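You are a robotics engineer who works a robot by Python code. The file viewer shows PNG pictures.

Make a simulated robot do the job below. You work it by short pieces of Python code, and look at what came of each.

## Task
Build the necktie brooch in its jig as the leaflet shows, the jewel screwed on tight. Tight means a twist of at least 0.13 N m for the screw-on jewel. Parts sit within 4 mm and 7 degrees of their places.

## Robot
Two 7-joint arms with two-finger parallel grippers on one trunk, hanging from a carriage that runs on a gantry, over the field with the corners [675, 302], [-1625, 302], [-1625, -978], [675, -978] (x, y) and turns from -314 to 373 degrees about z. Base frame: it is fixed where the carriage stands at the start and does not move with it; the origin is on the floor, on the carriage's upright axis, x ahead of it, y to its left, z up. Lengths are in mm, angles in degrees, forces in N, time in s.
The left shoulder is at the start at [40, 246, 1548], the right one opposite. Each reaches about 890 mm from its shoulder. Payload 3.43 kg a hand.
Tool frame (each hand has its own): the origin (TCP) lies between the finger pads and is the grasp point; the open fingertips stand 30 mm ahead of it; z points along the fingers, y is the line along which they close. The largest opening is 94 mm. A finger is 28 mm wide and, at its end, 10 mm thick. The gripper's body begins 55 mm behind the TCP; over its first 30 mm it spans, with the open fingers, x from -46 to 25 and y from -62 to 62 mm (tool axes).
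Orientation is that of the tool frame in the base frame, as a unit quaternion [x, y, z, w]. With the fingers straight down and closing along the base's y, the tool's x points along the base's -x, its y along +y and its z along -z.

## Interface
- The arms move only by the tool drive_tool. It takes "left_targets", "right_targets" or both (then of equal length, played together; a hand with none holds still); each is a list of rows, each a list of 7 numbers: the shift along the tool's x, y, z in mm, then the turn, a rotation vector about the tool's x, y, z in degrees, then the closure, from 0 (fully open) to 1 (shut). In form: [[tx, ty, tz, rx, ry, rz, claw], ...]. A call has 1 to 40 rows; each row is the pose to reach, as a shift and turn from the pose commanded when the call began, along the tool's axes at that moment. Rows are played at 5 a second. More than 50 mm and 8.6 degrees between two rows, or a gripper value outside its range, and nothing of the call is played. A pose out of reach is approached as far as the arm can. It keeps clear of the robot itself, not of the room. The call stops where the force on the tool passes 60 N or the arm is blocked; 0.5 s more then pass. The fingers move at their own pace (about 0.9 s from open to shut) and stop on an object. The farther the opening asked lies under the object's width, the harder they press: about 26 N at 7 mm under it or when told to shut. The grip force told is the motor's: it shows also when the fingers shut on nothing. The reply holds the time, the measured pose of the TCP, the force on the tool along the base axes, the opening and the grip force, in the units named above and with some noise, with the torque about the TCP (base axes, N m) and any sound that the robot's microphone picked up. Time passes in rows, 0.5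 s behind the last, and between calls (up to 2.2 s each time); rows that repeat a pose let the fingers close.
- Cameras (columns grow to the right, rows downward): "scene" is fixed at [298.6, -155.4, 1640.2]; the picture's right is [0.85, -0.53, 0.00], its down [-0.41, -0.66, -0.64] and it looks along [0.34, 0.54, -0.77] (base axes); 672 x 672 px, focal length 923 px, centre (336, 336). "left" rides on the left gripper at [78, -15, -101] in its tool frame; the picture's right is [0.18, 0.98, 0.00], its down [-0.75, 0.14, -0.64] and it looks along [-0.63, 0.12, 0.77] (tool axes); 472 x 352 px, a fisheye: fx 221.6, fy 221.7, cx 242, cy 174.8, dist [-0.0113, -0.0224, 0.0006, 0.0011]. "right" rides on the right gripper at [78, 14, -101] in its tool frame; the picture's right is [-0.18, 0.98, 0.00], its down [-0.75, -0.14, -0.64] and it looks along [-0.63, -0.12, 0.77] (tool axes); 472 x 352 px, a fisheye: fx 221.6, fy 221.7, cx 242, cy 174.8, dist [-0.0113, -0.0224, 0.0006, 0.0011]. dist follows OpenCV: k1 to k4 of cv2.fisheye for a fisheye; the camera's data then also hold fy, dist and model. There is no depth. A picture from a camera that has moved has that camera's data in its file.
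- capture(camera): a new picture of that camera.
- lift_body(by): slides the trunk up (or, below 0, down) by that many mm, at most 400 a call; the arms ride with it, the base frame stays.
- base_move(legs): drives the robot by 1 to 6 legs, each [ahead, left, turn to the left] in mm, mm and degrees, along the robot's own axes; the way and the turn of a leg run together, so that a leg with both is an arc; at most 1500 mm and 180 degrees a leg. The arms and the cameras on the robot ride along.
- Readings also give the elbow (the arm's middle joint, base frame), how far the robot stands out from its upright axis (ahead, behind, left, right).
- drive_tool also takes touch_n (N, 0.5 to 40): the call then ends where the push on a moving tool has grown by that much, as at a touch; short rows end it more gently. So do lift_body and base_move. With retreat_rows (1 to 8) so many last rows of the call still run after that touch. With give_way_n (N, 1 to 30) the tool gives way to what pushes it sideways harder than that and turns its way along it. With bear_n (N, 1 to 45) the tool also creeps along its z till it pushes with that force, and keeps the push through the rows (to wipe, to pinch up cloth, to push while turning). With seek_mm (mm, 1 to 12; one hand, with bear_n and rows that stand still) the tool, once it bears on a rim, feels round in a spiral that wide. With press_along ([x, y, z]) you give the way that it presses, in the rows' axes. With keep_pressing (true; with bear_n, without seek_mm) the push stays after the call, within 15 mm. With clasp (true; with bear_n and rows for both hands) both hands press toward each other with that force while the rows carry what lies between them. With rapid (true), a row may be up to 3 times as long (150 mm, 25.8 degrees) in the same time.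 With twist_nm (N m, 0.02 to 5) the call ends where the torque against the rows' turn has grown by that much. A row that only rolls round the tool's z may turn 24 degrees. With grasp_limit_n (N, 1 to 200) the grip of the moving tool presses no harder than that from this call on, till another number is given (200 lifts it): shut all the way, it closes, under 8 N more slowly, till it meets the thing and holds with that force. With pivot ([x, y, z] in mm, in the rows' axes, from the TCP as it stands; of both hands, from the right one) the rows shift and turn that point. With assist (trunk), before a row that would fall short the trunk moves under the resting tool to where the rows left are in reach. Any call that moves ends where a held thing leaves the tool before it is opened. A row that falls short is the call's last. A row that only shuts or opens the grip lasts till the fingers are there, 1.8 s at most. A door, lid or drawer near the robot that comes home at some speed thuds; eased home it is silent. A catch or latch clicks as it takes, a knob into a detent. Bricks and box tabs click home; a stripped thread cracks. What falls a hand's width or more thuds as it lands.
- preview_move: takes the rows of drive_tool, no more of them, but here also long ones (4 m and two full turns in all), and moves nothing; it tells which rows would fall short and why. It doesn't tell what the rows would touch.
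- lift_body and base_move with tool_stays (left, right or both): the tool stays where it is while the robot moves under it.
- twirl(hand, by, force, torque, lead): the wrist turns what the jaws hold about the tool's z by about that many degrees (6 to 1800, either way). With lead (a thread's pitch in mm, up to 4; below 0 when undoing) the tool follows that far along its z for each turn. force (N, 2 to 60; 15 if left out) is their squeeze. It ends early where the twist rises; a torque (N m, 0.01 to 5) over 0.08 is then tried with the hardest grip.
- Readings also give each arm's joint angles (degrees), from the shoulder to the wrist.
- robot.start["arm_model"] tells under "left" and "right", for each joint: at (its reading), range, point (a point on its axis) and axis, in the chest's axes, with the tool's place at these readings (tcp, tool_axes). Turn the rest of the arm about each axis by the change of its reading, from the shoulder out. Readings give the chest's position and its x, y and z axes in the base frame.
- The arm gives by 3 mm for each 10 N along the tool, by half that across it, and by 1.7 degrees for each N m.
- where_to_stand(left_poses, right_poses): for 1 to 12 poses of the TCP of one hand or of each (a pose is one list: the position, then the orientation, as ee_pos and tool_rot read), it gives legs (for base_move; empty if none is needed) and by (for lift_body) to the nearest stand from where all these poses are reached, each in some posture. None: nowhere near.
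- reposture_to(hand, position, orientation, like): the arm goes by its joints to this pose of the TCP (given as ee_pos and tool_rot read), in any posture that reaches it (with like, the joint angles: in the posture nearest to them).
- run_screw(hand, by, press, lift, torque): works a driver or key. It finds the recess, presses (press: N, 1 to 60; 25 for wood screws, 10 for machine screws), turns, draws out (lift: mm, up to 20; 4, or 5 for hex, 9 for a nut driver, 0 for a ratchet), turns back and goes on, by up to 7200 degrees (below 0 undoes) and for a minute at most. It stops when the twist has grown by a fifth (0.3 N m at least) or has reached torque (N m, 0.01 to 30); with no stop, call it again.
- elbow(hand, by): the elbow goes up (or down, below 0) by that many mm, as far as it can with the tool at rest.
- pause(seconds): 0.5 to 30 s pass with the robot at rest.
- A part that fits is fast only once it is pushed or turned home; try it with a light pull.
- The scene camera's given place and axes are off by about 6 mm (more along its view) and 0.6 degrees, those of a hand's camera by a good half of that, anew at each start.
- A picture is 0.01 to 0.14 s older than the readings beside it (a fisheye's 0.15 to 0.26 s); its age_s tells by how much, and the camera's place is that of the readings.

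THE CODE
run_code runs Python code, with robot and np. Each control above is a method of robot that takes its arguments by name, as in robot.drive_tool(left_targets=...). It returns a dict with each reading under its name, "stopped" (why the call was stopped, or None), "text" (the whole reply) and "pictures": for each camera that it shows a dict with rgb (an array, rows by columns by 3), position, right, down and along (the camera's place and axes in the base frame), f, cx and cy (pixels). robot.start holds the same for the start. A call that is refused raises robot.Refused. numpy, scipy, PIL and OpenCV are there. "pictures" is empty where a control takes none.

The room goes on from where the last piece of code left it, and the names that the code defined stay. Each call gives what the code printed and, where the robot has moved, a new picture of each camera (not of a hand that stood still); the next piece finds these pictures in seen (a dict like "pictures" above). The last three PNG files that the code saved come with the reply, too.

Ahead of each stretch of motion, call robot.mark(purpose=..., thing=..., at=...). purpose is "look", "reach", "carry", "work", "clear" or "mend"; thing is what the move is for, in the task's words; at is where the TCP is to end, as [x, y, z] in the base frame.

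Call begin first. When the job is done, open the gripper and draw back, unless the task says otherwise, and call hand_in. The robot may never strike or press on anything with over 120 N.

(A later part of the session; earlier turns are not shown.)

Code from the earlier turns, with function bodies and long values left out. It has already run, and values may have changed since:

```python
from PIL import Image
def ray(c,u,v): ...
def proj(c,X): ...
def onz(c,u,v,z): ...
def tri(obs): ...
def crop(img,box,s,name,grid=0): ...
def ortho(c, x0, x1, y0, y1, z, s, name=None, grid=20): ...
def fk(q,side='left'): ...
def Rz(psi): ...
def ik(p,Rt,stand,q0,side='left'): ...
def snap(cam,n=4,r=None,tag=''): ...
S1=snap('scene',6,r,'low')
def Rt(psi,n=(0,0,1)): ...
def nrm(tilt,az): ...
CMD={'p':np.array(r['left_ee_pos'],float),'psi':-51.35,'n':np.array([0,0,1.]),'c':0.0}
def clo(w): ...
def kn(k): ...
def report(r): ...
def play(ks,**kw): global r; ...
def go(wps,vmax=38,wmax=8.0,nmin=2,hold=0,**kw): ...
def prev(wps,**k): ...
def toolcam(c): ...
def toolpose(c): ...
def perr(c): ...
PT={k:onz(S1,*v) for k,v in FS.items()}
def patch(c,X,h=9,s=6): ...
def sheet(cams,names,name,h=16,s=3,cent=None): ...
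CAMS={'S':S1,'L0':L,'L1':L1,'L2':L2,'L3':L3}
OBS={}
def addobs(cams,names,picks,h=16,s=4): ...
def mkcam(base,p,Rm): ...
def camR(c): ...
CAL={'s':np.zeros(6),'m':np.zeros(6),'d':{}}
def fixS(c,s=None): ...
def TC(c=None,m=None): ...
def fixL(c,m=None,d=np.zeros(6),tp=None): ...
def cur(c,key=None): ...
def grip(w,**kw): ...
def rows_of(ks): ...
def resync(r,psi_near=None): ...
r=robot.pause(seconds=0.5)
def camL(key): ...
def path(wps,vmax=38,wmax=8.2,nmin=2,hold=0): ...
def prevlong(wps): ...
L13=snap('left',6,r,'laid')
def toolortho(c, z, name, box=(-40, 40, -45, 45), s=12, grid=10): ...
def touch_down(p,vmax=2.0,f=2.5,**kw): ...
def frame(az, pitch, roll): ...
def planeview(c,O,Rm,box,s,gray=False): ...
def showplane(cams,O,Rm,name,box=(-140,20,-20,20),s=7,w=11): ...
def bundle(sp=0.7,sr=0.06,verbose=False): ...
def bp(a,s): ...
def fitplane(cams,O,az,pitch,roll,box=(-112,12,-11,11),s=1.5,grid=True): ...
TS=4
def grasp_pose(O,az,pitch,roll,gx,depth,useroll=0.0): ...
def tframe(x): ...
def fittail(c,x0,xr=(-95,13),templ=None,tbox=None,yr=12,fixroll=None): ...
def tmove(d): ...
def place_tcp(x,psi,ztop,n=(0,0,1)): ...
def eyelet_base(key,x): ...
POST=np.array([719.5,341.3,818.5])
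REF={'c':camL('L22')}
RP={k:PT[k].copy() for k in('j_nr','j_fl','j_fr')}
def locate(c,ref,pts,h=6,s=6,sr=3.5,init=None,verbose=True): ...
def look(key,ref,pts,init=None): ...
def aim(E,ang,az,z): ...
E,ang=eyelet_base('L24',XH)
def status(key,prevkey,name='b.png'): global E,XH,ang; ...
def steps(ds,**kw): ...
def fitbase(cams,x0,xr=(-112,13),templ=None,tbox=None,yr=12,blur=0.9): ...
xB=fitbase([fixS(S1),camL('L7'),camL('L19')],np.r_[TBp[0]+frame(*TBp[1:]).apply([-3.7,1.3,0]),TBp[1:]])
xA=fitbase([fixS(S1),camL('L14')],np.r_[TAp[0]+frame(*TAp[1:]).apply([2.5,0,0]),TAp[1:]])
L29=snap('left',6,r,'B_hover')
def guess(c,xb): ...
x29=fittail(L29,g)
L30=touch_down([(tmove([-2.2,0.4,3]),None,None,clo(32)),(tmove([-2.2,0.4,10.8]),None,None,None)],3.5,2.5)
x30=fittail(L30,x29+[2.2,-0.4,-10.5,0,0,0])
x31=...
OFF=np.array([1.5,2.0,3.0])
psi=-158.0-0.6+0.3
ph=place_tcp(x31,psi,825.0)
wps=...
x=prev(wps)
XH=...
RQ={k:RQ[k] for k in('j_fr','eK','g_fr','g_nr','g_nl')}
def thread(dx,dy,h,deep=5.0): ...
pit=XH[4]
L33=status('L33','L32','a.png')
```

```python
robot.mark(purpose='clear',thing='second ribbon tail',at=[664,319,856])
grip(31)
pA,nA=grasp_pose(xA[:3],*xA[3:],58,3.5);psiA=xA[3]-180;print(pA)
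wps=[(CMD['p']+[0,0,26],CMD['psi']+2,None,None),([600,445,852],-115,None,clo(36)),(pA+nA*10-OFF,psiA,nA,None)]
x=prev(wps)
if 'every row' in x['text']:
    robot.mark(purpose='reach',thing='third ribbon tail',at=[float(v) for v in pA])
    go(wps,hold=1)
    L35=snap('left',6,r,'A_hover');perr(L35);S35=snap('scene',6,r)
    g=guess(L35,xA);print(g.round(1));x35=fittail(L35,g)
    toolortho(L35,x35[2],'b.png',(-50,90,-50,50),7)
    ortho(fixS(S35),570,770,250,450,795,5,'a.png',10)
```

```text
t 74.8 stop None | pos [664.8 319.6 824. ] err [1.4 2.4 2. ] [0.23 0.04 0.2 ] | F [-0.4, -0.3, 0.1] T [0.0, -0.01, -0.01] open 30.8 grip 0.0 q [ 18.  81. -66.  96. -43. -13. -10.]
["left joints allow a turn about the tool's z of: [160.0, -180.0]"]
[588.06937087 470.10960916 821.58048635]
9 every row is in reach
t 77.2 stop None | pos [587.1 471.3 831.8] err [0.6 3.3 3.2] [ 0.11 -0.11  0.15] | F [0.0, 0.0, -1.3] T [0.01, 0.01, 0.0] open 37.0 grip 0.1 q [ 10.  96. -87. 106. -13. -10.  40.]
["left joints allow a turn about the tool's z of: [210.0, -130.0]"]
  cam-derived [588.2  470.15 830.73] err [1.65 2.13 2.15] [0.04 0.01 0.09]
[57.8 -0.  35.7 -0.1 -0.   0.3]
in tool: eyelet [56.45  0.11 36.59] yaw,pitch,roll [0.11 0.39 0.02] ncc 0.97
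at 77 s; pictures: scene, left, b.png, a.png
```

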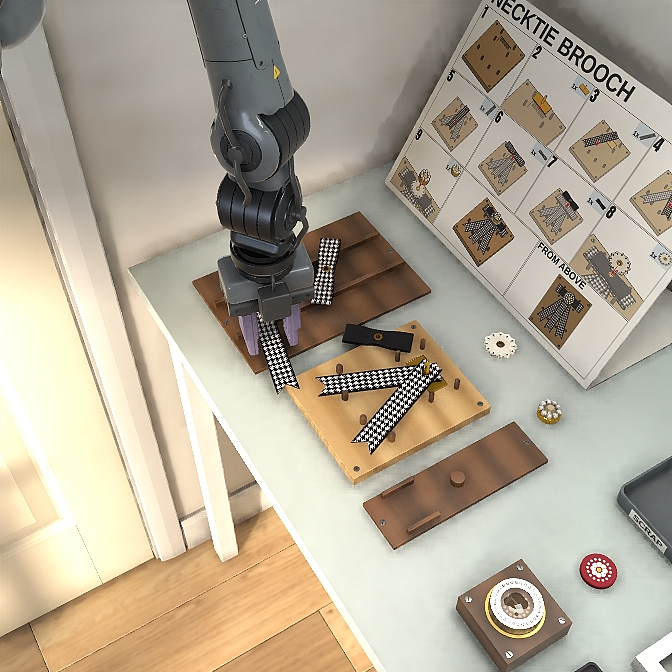

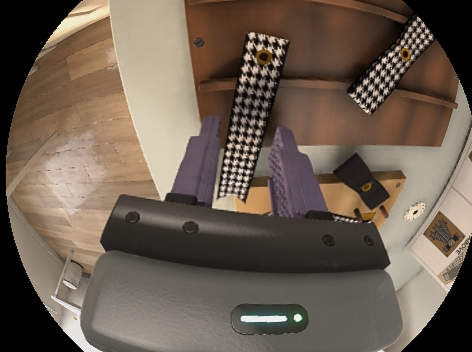

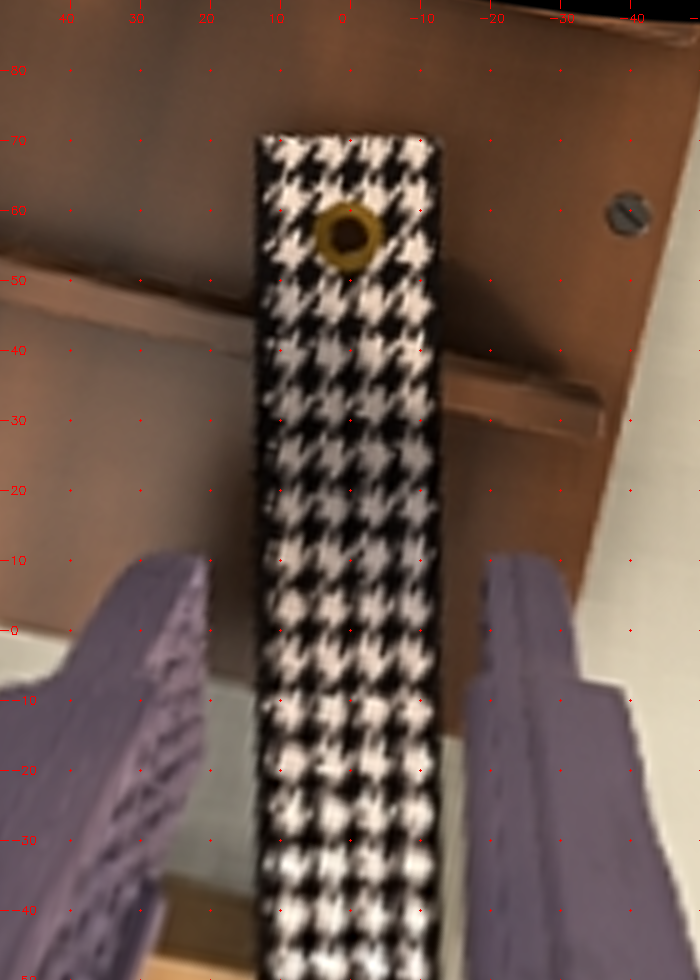

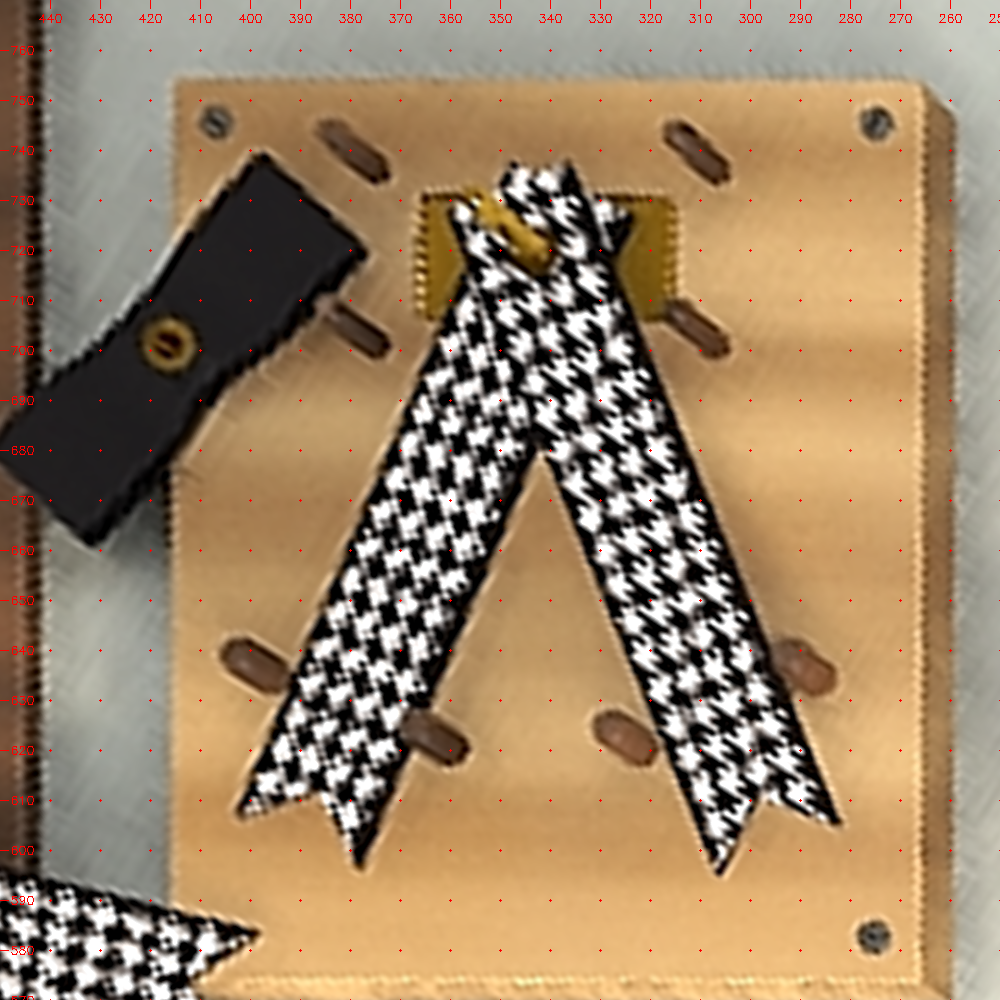

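```python
print('elbow',r['left_elbow'])
go([(tmove([-2,0.3,10.3]),None,None,clo(33))],vmax=6)
grip(0,grasp_limit_n=14)
L36=snap('left',6,r,'A_grip');x36=fittail(L36,[58.5,-0.3,26.3,0,0.3,0],yr=10)
if 23<x36[2]<28 and 24<r['left_opening']<27:
    psi=-180-x36[3]
    ph=place_tcp(x36,psi,824.8);print(ph)
    wps=[(CMD['p']+[0,0,24],CMD['psi']-2,None,None),(ph-OFF+[-8,14,7],psi+10,(0,0,1),None),(ph-OFF,psi,None,None)]
    x=prev(wps)
    if 'every row' in x['text']:
        robot.mark(purpose='carry',thing='third ribbon tail onto the post, between the middle pegs',at=[float(ph[0]),float(ph[1]),827])
        go(wps,hold=2,grasp_limit_n=15)
        XH=x36;REF['c']=camL('L22');RQ={k:v for k,v in RP.items() if not k.startswith('q_')};RQ['g_nl']=np.array([701.3,376.3,803])
        L37=status('L37','zero')
        ortho(camL('L37'),660,780,265,425,793.2,7,'a.png',10)
```

```text
elbow [576.2, 533.7, 1376.2]
t 78.2 stop None | pos [589.2 468.8 822.4] err [2.8 2.7 4.1] [ 0.11 -0.11  0.15] | F [-0.4, 0.0, -0.2] T [-0.02, -0.01, -0.01] open 33.6 grip 0.1 q [  9.  94. -87. 104. -13. -10.  40.]
["left joints allow a turn about the tool's z of: [210.0, -130.0]"]
t 79.1 stop None | pos [588.9 468.9 822.4] err [2.5 2.8 4.1] [ 0.11 -0.11  0.15] | F [-0.2, -0.2, 0.2] T [-0.01, -0.01, -0.01] open 25.9 grip 12.6 q [  9.  94. -87. 104. -13. -10.  40.]
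["left joints allow a turn about the tool's z of: [210.0, -130.0]"]
in tool: eyelet [57.97 -0.32 26.67] yaw,pitch,roll [ 0.26  0.24 -0.48] ncc 0.96
[661.52688284 341.25027434 851.46575828]
12 every row is in reach
t 82.0 stop None | pos [662.2 340.7 850.3] err [2.2 1.4 1.8] [0.23 0.23 0.04] | F [-0.4, -0.6, -0.3] T [0.01, 0.03, -0.02] open 25.4 grip 15.1 q [ 18.  87. -68. 101. -41. -11. -31.]
["left joints allow a turn about the tool's z of: [140.0, -200.0]"]
  located ['j_fr', 'eK', 'g_fr', 'g_fl', 'g_nr', 'g_nl'] d [-0.13 -0.49 -0.67  0.05  0.02 -0.29] rms px 0.16
in tool: eyelet [58.01 -0.34 26.52] yaw,pitch,roll [ 0.28  0.37 -0.43] ncc 0.96
tcp [661.35 340.89 849.72] eyelet-post [-0.24 -0.54  4.47] [-0.21 -0.14 -0.37]
at 82 s; pictures: scene, left, b.png, a.png
```

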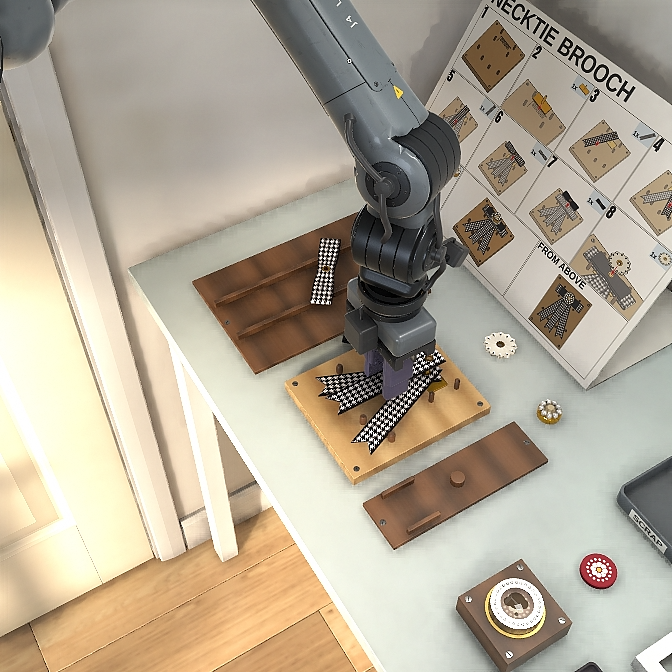

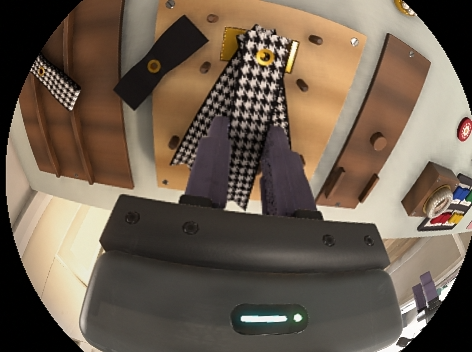

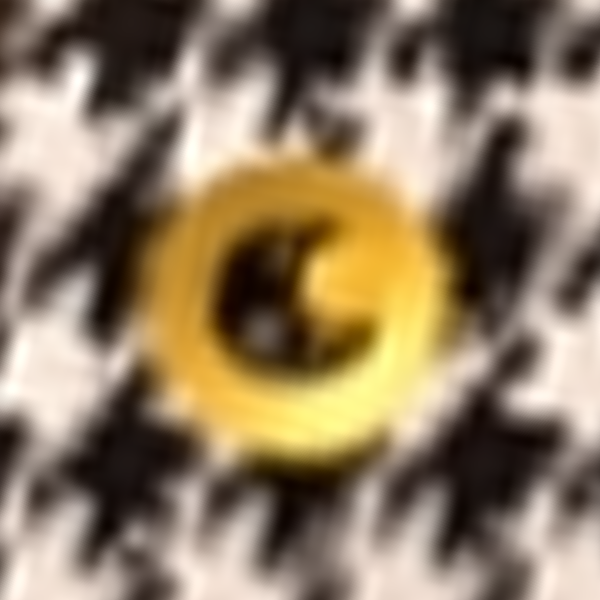

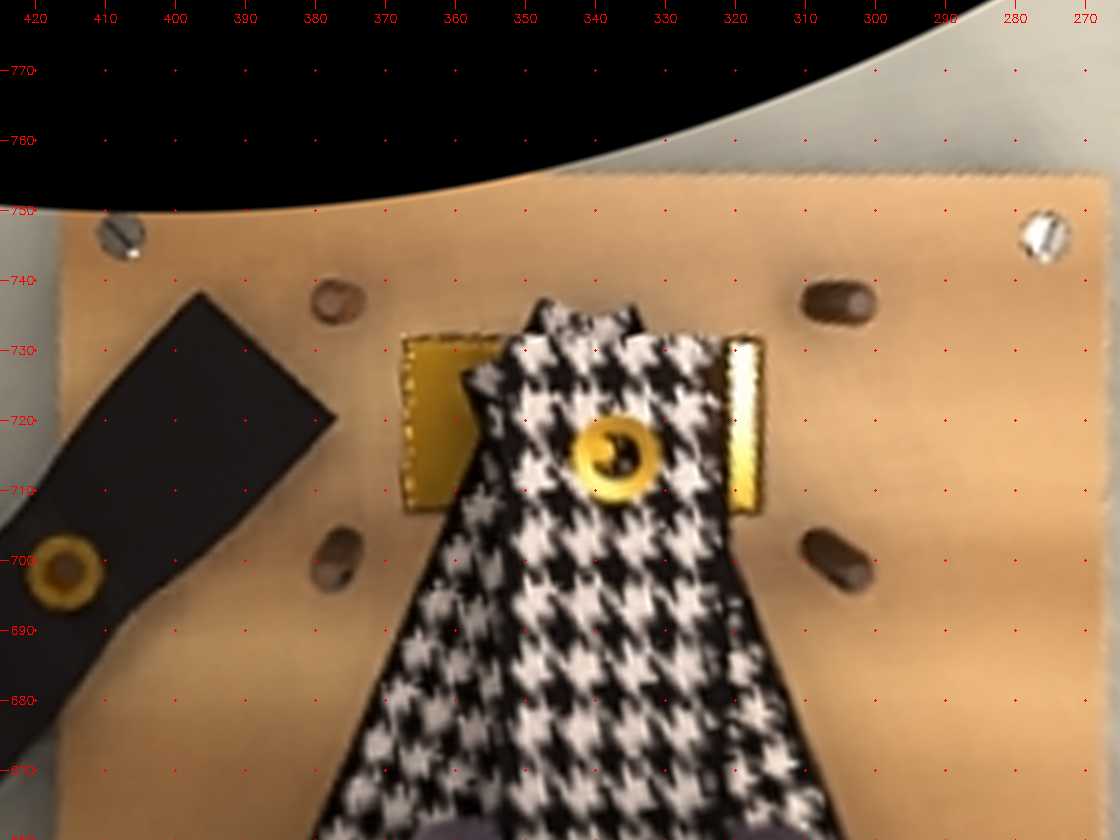

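```python
REF['c']=camL('L37');RQ={k:RQ[k] for k in('j_fr','eK','g_fr','g_fl','g_nr','g_nl')};RQ['s_f']=PT['s_f'].copy();RQ['t_l']=np.array([635.5,397,799])
pit=XH[4]
thread(0.0,-0.95,4.5)
L38=status('L38','L37','a.png')
if not r['stopped'] and abs(XH[4]-pit)<0.7:
    dxy=np.clip(POST[:2]+[0,0.3]-E[:2],-0.8,0.8)*0.4;dz=cur(L38,'L38')[0][2]-829.3
    go([(CMD['p']+[dxy[0],dxy[1],-dz],None,None,None)],vmax=3,touch_n=4.5,hold=1)
    L39=status('L39','L38')
    S39=snap('scene',6,r);crop(S39['rgb'],(305,350,475,460),7,'c.png',10)
```

```text
t 84.7 stop None | pos [662.7 341.8 840.8] err [2.7 1.6 2.7] [0.23 0.23 0.15] | F [1.1, 0.0, -0.6] T [0.0, -0.05, 0.0] open 25.4 grip 15.3 q [ 18.  86. -68.  99. -40. -11. -32.]
["left joints allow a turn about the tool's z of: [140.0, -200.0]"]
  located ['j_fr', 'eK', 'g_fr', 'g_fl', 'g_nr', 'g_nl', 's_f', 't_l'] d [-0.38  0.04  0.42  0.03 -0.01 -0.22] rms px 0.07
in tool: eyelet [58.01 -0.32 26.55] yaw,pitch,roll [ 0.26  0.34 -0.46] ncc 0.96
tcp [661.2  341.45 840.13] eyelet-post [-0.4   0.2  -5.14] [-0.02 -0.12 -0.41]
t 86.3 stop None | pos [662.  343.6 830.4] err [1.8 3.4 3.2] [0.23 0.23 0.15] | F [-0.2, -0.4, 0.1] T [0.01, -0.02, -0.02] open 25.4 grip 15.2 q [ 17.  84. -68.  97. -40. -11. -32.]
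["left joints allow a turn about the tool's z of: [140.0, -200.0]"]
  located ['j_fr', 'eK', 'g_fr', 'g_fl', 'g_nr', 'g_nl', 's_f', 't_l'] d [ 0.4  -0.18  0.92  0.03 -0.07 -0.23] rms px 0.12
in tool: eyelet [58.01 -0.32 26.53] yaw,pitch,roll [ 0.26  0.35 -0.47] ncc 0.96
tcp [661.26 342.57 829.44] eyelet-post [ -0.27   1.33 -15.69] [-0.05 -0.25 -0.36]
at 86 s; pictures: scene, left, a.png, b.png, c.png
```

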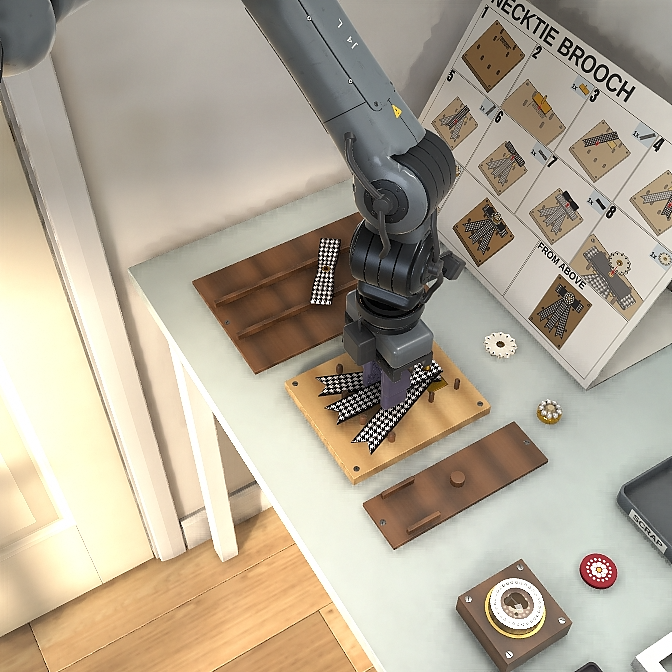

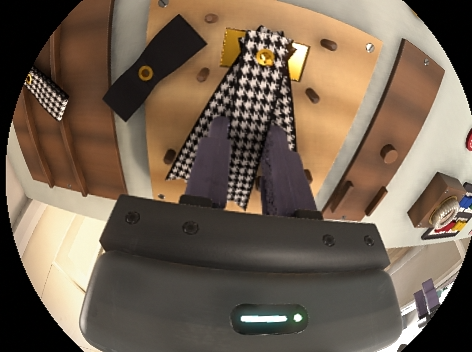

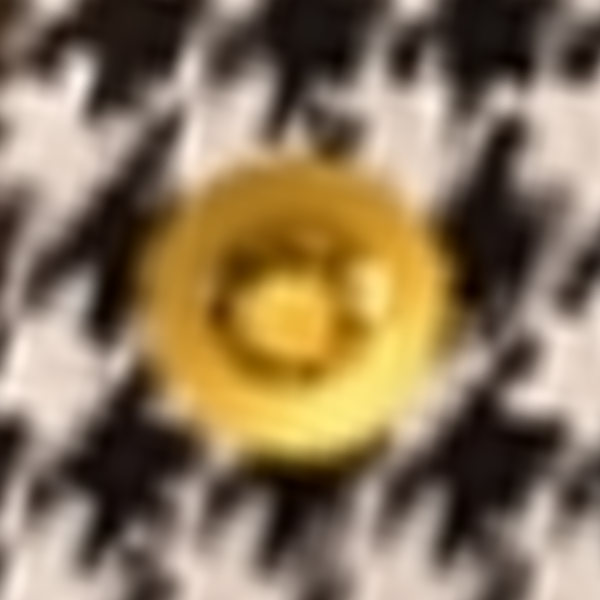

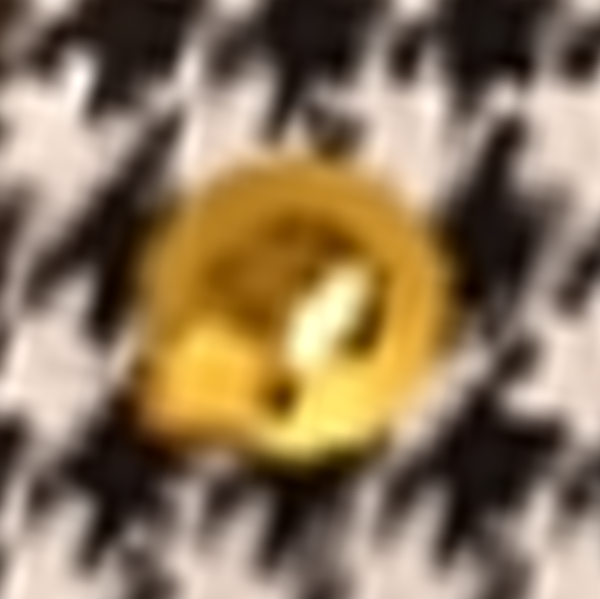

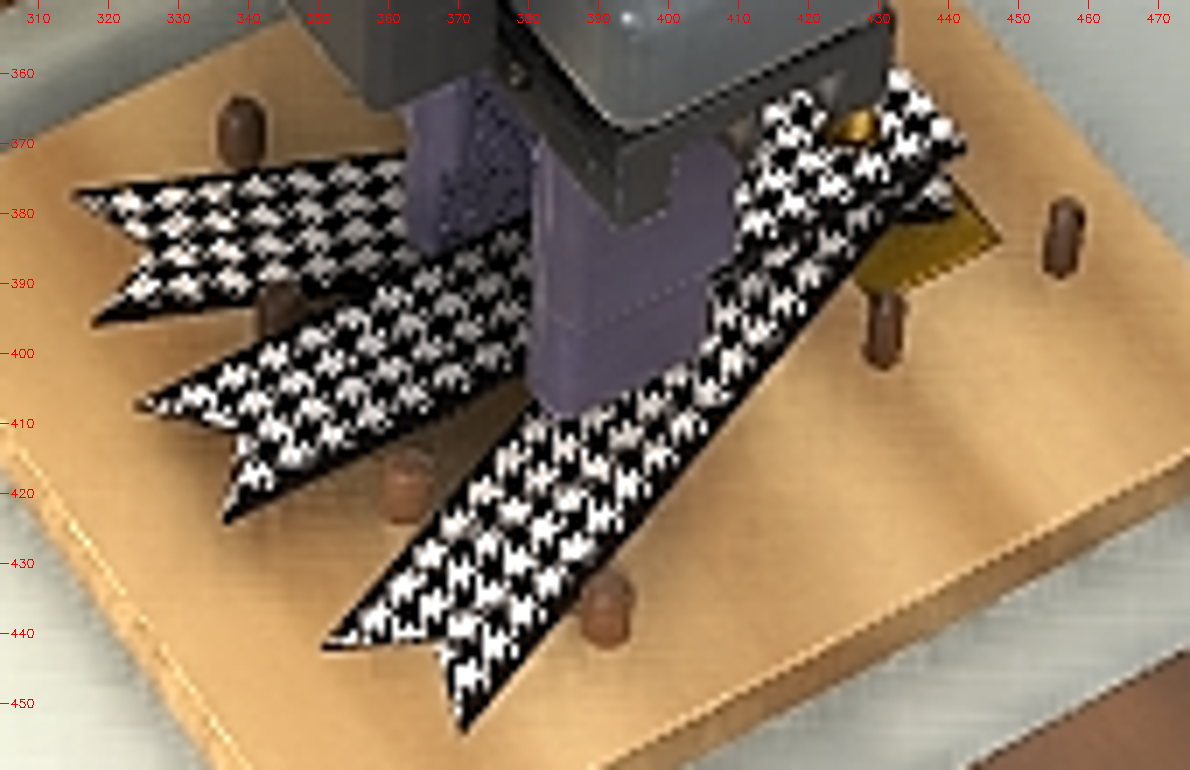

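```python
CAMS['L35']=L35;CAMS['L29']=L29
p_,Rm_=toolpose(L35);CAL['d']['L35']=np.r_[xA[:3]-(p_+Rm_.apply(x35[:3])),0,0,0]
p_,Rm_=toolpose(L29);CAL['d']['L29']=np.r_[xB[:3]-(p_+Rm_.apply(x29[:3])),0,0,0]
V={'S':fixS(S1),'L22':camL('L22'),'L16':camL('L16'),'L35':camL('L35')}
print(PT['eH'],PT['eK'])
showplane(V,PT['eH'],frame(52,0,0),'a.png',(-65,65,-18,18),8,13)
V2={'S':fixS(S1),'L22':camL('L22'),'L16':camL('L16'),'L29':camL('L29')}
showplane(V2,PT['eK'],frame(135,0,0),'b.png',(-65,65,-20,20),7,13)
a=L13['rgb'][125:175,295:435];b_=L29['rgb'][105:180,315:455]
im=np.vstack([a,b_]);im=(255*(im/255.)**0.6).astype(np.uint8)
Image.fromarray(im).resize((140*9,125*9),Image.BICUBIC).save('c.png')
```

```text
[703.13804542 540.0359965  800.46446078] [699.53707962 414.13086541 798.09571343]
at 86 s; pictures: a.png, b.png, c.png
```

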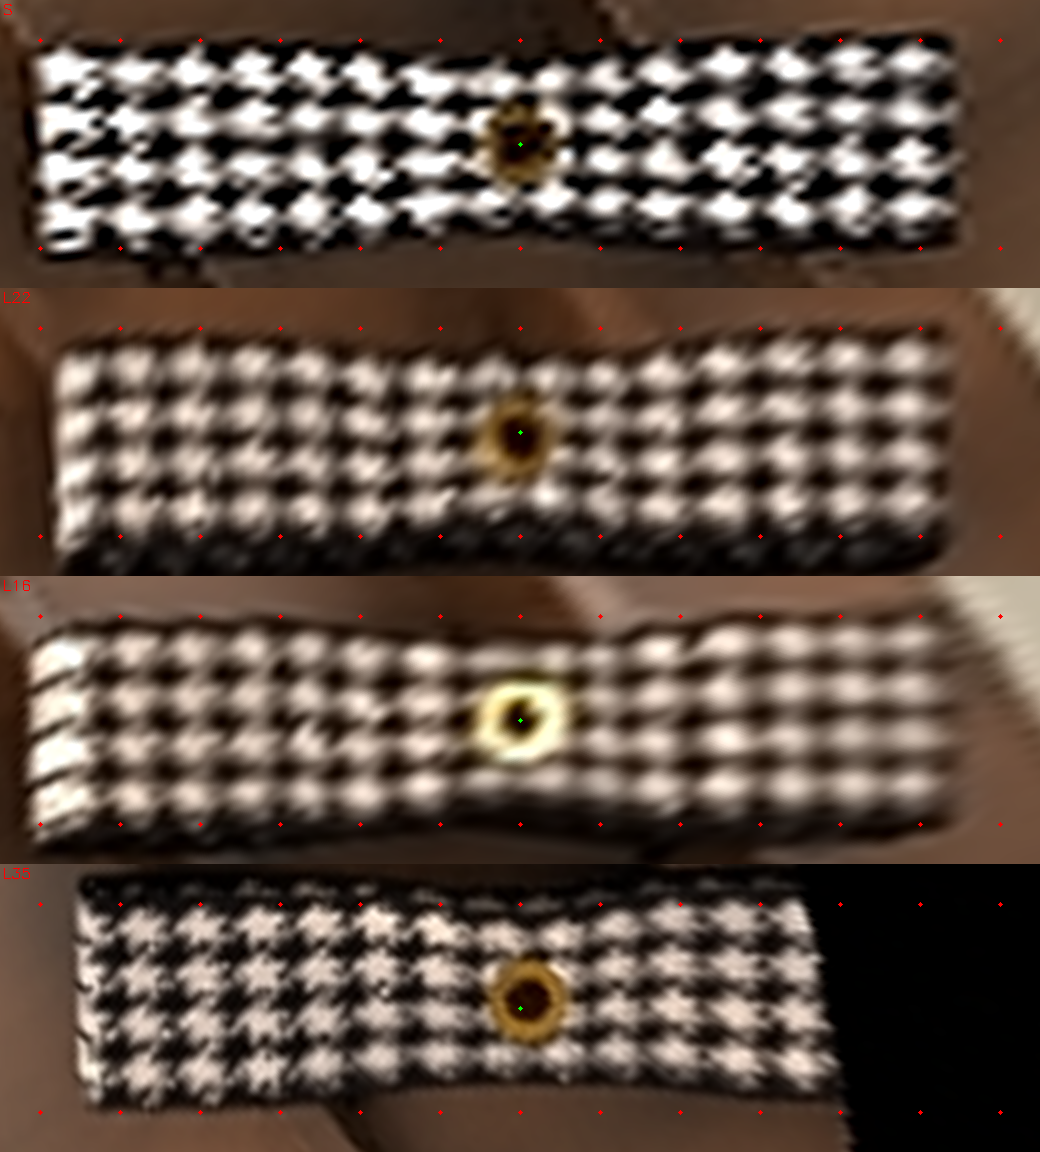

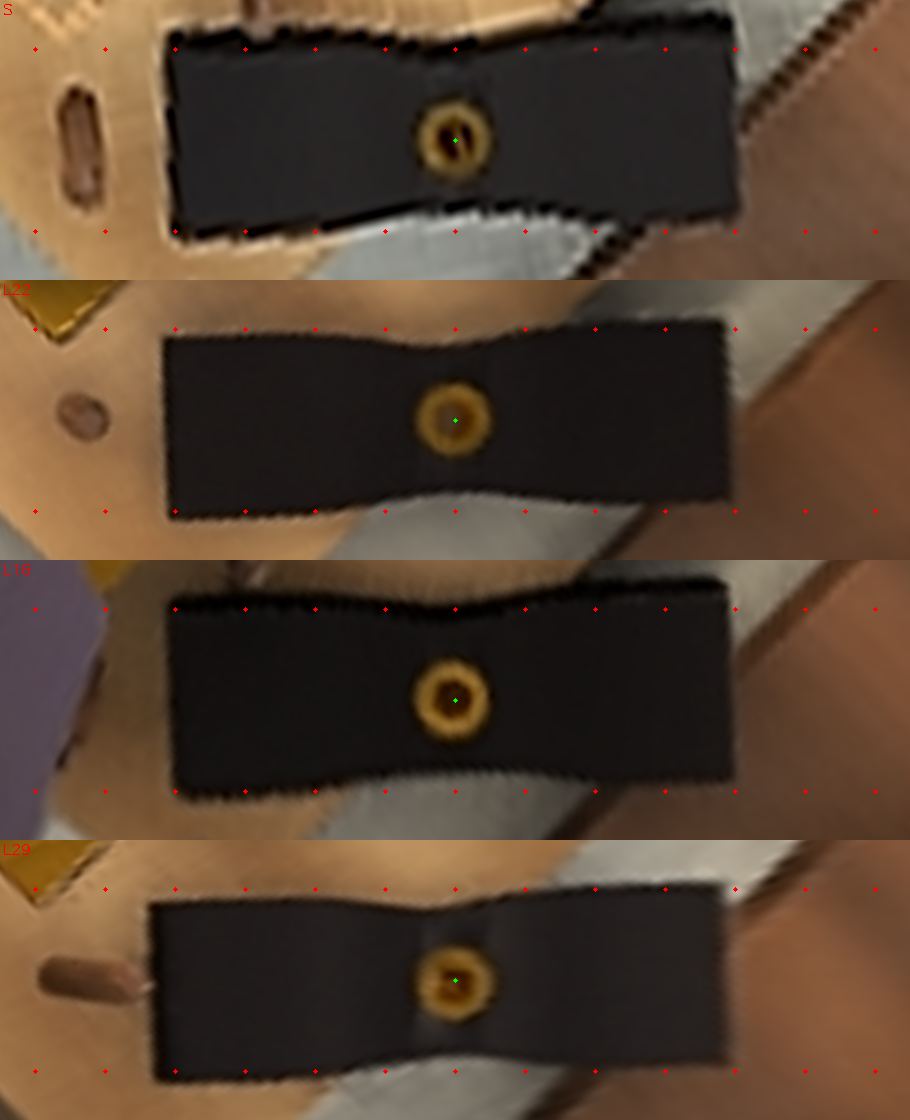

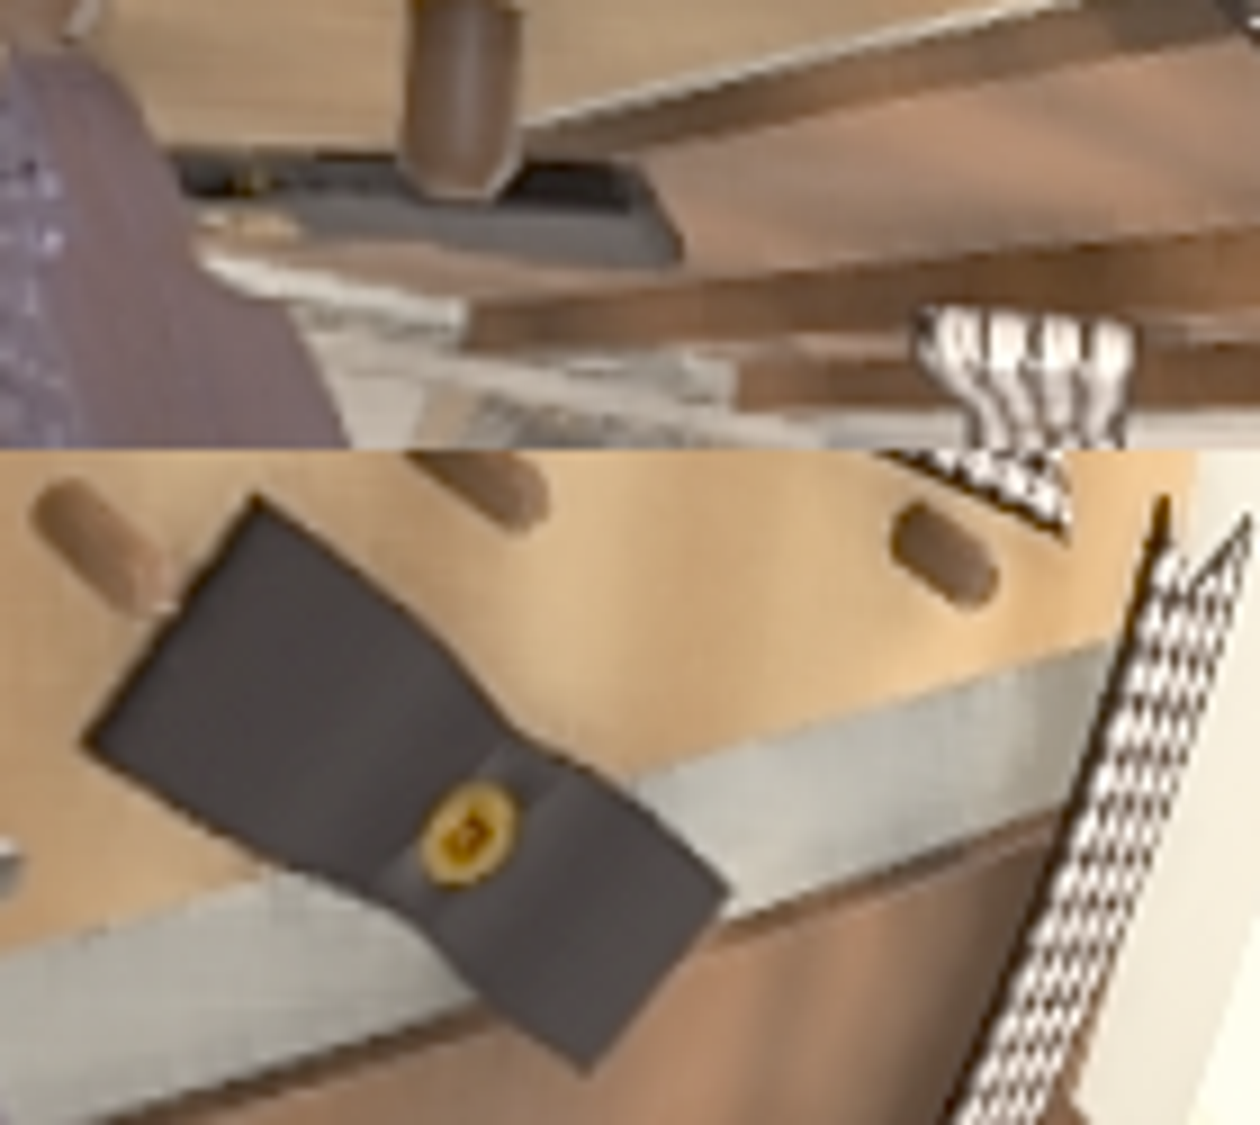

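```python
V={'S':fixS(S1),'L22':camL('L22'),'L16':camL('L16'),'L35':camL('L35')}
THp=fitplane(V,PT['eH'],52.7,0,0,box=(-50,30,-9,9),grid=False)
robot.mark(purpose='clear',thing='third ribbon tail',at=[661,342,856])
p=CMD['p']+[0,-0.7,-1.3]
play([np.r_[p,CMD['psi'],0,0,1.0],np.r_[p,CMD['psi'],0,0,1.0],np.r_[p,CMD['psi'],0,0,clo(33)]])
OFF=np.array([1.3,2.2,2.3])
pH=np.r_[THp[0][:2],THp[0][2]+25.7];psiH=52.7-180;print(pH)
wps=[(CMD['p']+[0,0,26],CMD['psi']+2,None,None),([692,505,856],psiH-10,None,clo(35)),(pH+[0,0,11]-OFF,psiH,None,None)]
x=prev(wps)
if 'every row' in x['text']:
    robot.mark(purpose='reach',thing='chequered bow',at=[float(v) for v in pH])
    go(wps,hold=1);print('elbow',r['left_elbow'])
    L40=snap('left',6,r,'H_hover');perr(L40);S40=snap('scene',6,r)
    toolortho(L40,36.7,'b.png',(-60,70,-50,50),7)
    ortho(fixS(S40),570,770,250,450,797,5,'a.png',10)
```

```text
ncc 0.8 O [703.1 540.  798.8] az 52.8 pitch -0.7 roll 0.2
t 87.5 stop None | pos [661.2 342.8 828.7] err [1.  3.3 2.8] [0.23 0.34 0.15] | F [-0.1, 0.5, -1.3] T [-0.02, -0.02, 0.03] open 32.9 grip 0.1 q [ 17.  84. -68.  97. -40. -11. -32.]
["left joints allow a turn about the tool's z of: [140.0, -200.0]"]
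[703.13804542 540.0359965  824.49922677]
9 every row is in reach
t 89.8 stop None | pos [701.1 538.5 835.3] err [-0.7  0.7  2.1] [ 0.1   0.31 -0.08] | F [0.8, 0.2, -0.2] T [0.01, 0.04, 0.03] open 35.7 grip 0.1 q [  7.  94. -82.  82. -16.  11.  11.]
["left joints allow a turn about the tool's z of: [180.0, -160.0]"]
elbow [578.6, 528.2, 1363.7]
  cam-derived [701.42 536.89 835.36] err [-0.42 -0.95  2.16] [0.06 0.2  0.02]
at 90 s; pictures: scene, left, b.png, a.png
```

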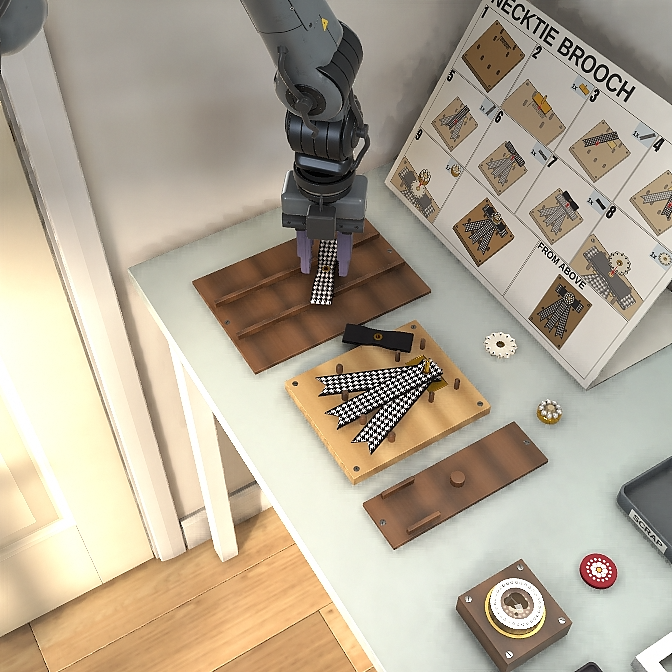

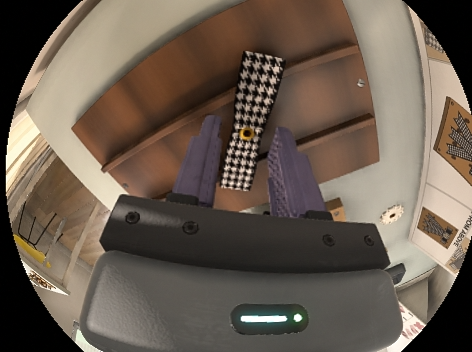

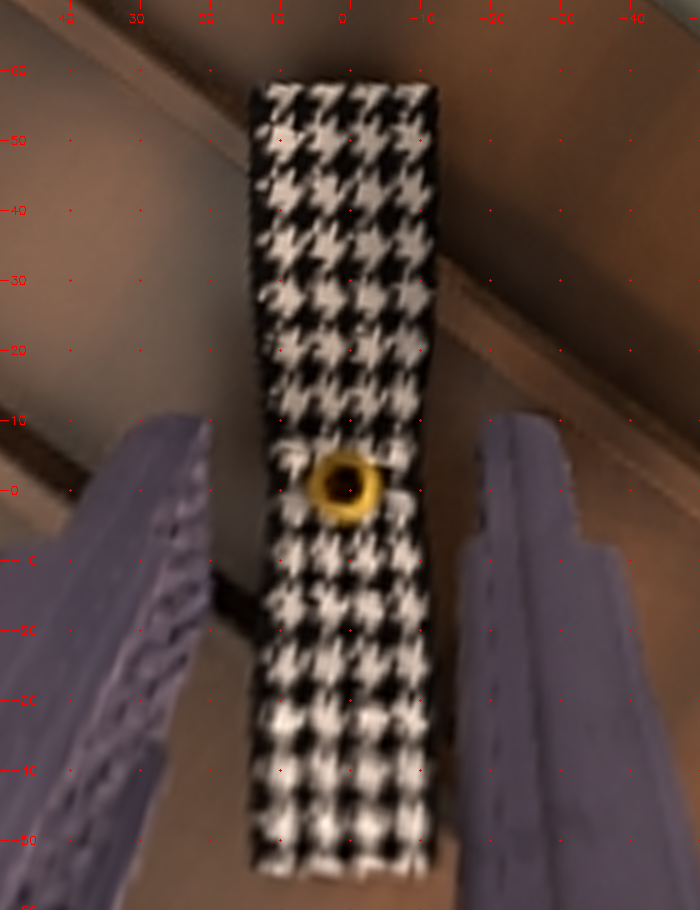

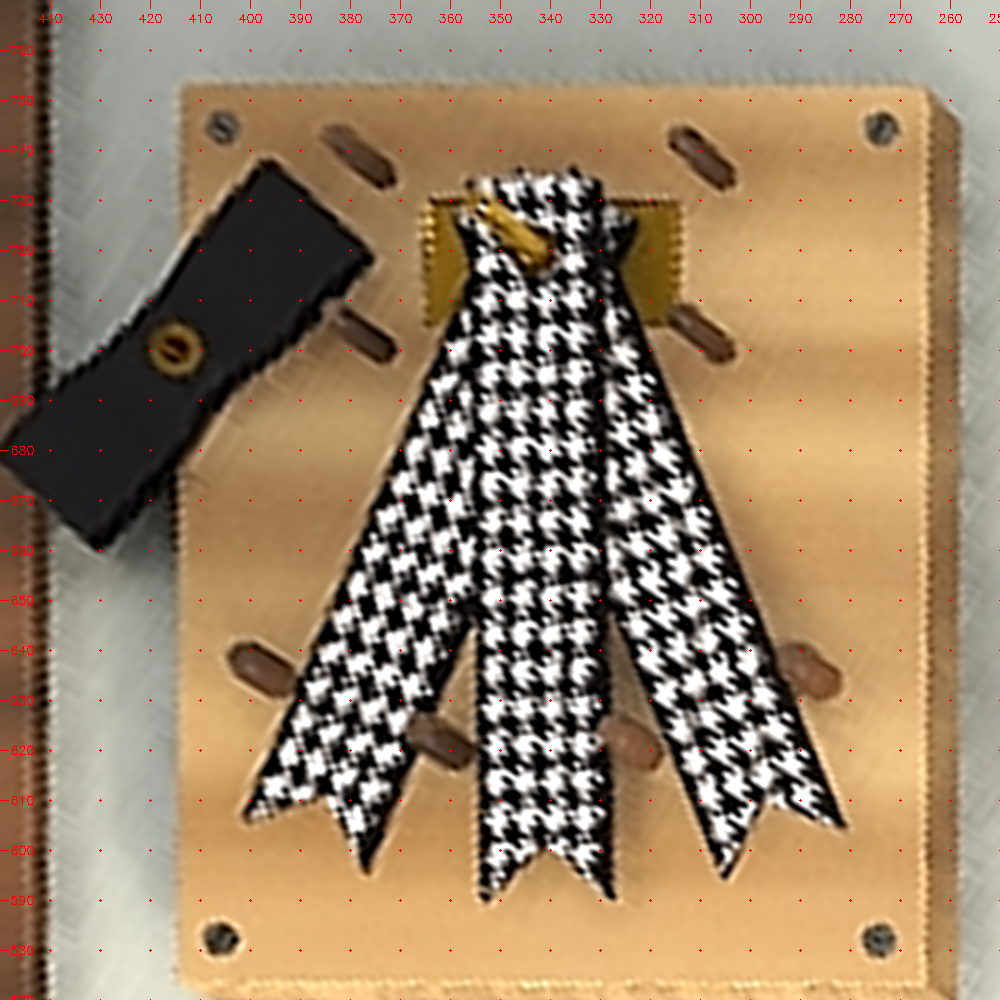

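```python
HBOX=(-60,60,-15,15)
Oh=onz(fixS(S1),*OBS[('S','eH')],798.9);print(Oh)
HT0=planeview(fixS(S1),Oh,frame(52.8,0,0),HBOX,TS,True)
x40=fittail(L40,[0.5,0.7,36,0,0,0],xr=(-50,50),templ=HT0,tbox=HBOX,yr=10)
HT1=planeview(camL('L35'),Oh,frame(52.8,0,0),HBOX,TS,True)
x40b=fittail(L40,[0.5,0.7,36,0,0,0],xr=(-50,30),templ=HT1,tbox=HBOX,yr=10)
HT2=planeview(camL('L22'),Oh,frame(52.8,0,0),HBOX,TS,True)
x40c=fittail(L40,[0.5,0.7,36,0,0,0],xr=(-50,50),templ=HT2,tbox=HBOX,yr=10)
```

```text
[703.72051411 541.47879699 798.9       ]
in tool: eyelet [ 0.11  0.76 39.87] yaw,pitch,roll [-0.37 -3.39  0.11] ncc 0.88
in tool: eyelet [ 0.75  0.83 37.6 ] yaw,pitch,roll [-0.59 -1.35  0.22] ncc 0.93
in tool: eyelet [ 0.23  1.01 40.33] yaw,pitch,roll [-0.29 -3.3  -0.15] ncc 0.85
at 90 s; pictures: none, as the robot has not moved
```

```python
HT=planeview(TC(L40),np.array([0.5,0.75,36.8]),tframe([0,0,0,0,0,0]),HBOX,TS,True)
go([(tmove([0.3,1.0,11.2]),None,None,clo(33))],vmax=5,touch_n=3)
if r['stopped']: CMD['p'][2]+=0.7
grip(0,grasp_limit_n=14)
L41=snap('left',6,r,'H_grip');x41=fittail(L41,[0.2,-0.3,25.6,0,0,0],xr=(-48,50),templ=HT,tbox=HBOX,yr=6.5)
toolortho(L41,x41[2],'b.png',(-60,70,-50,50),7)
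```

```text
t 91.1 stop None | pos [701.3 537.9 825.9] err [-1.5  0.4  3.9] [ 0.26  0.26 -0.13] | F [-0.6, -0.2, 0.4] T [0.02, -0.01, -0.01] open 32.6 grip 0.2 q [  7.  92. -82.  80. -16.  11.  11.]
["left joints allow a turn about the tool's z of: [180.0, -160.0]"]
t 92.2 stop None | pos [701.6 538.1 825.9] err [-1.2  0.6  3.9] [ 0.26  0.26 -0.13] | F [0.0, 0.4, 0.1] T [-0.03, 0.0, -0.03] open 22.8 grip 12.7 q [  7.  92. -82.  80. -16.  11.  11.]
["left joints allow a turn about the tool's z of: [180.0, -160.0]"]
in tool: eyelet [-0.03  0.07 26.81] yaw,pitch,roll [ 0.29 -0.36 -1.  ] ncc 0.95
at 92 s; pictures: scene, left, b.png
```

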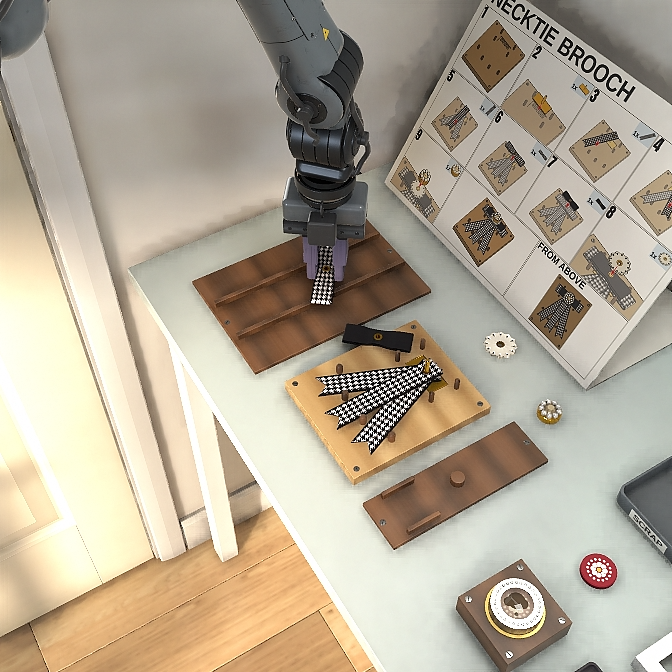

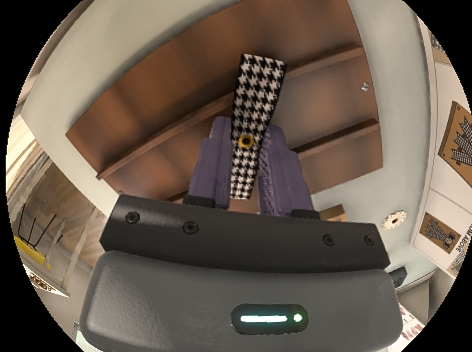

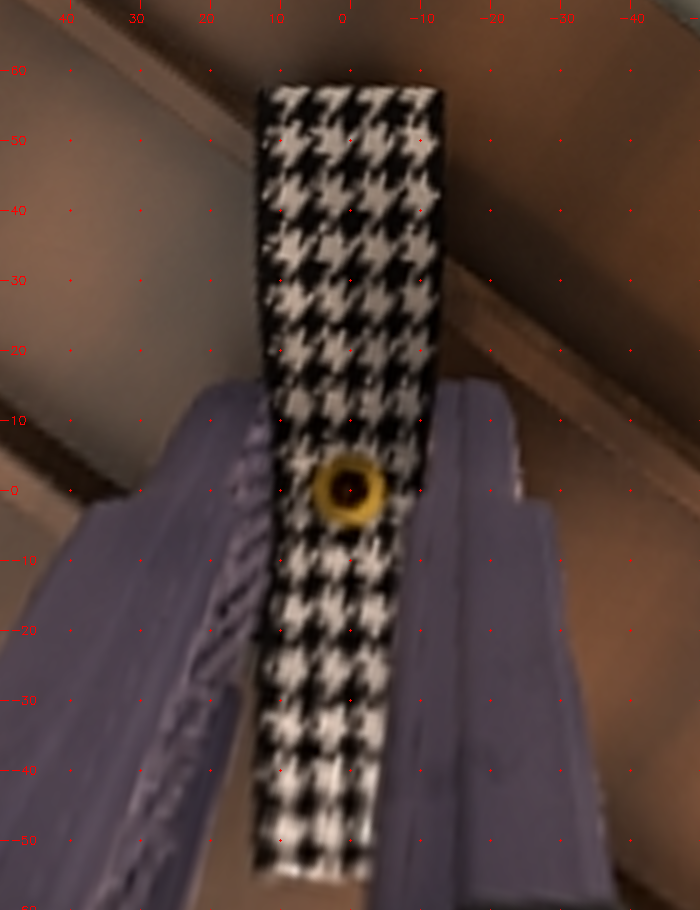

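```python
POST=np.array([719.3,341.7,819.0])
OFF=np.array([0.8,2.0,3.0])
psi=-90-x41[3]
ph=place_tcp(x41,psi,828.0);print(ph)
wps=[(CMD['p']+[0,-3,26],CMD['psi']+2,None,None),(ph-OFF+[-1,22,7],psi-4,None,None),(ph-OFF,psi,None,None)]
x=prev(wps)
def statusH(key,prevkey,name='b.png'):
    global XH,E,ang
    c=look(key,REF['c'],RQ,CAL['d'][prevkey]);XH=fittail(c,XH,xr=(-48,50),templ=HT,tbox=HBOX,yr=6.5)
    E,ang=eyelet_base(key,XH);print('tcp',cur(c,key)[0].round(2),'eyelet-post',(E-POST).round(2),ang.round(2))
    toolortho(c,XH[2],name,(XH[0]-10,XH[0]+10,XH[1]-10,XH[1]+10),30,0);return c
if 'every row' in x['text']:
    robot.mark(purpose='carry',thing='chequered bow onto the post',at=[float(ph[0]),float(ph[1]),831])
    go(wps,hold=2,grasp_limit_n=15)
    XH=x41;REF['c']=camL('L22');RQ={k:RP[k] for k in('j_nr','j_fl','j_fr','eK')};RQ['bc1']=np.array([738.5,396.5,797]);RQ['bc2']=np.array([720,377,797])
    L42=statusH('L42','zero');S42=snap('scene',6,r)
    ortho(camL('L42'),570,780,255,455,793.2,5,'a.png',10)
    crop(S42['rgb'],(370,305,490,415),9,'c.png',10)
```

```text
[719.23406459 341.72716956 854.80798944]
8 every row is in reach
t 94.4 stop None | pos [722.3 343.8 853.1] err [3.9 4.1 1.3] [ 0.08 -0.24  0.13] | F [0.2, 0.2, -0.2] T [-0.01, 0.01, 0.01] open 22.6 grip 15.3 q [ 21.  84. -65.  89. -47.  -6.  53.]
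["left joints allow a turn about the tool's z of: [220.0, -120.0]"]
  located ['j_nr', 'eK'] d [ 0.38 -0.31 -0.27  0.   -0.   -0.2 ] rms px 0.01
in tool: eyelet [ 0.    0.03 26.78] yaw,pitch,roll [ 0.26 -0.29 -1.49] ncc 0.95
tcp [720.54 342.67 852.79] eyelet-post [1.36 1.07 7.02] [90.09  0.08 -1.68]
at 94 s; pictures: scene, left, b.png, a.png, c.png
```

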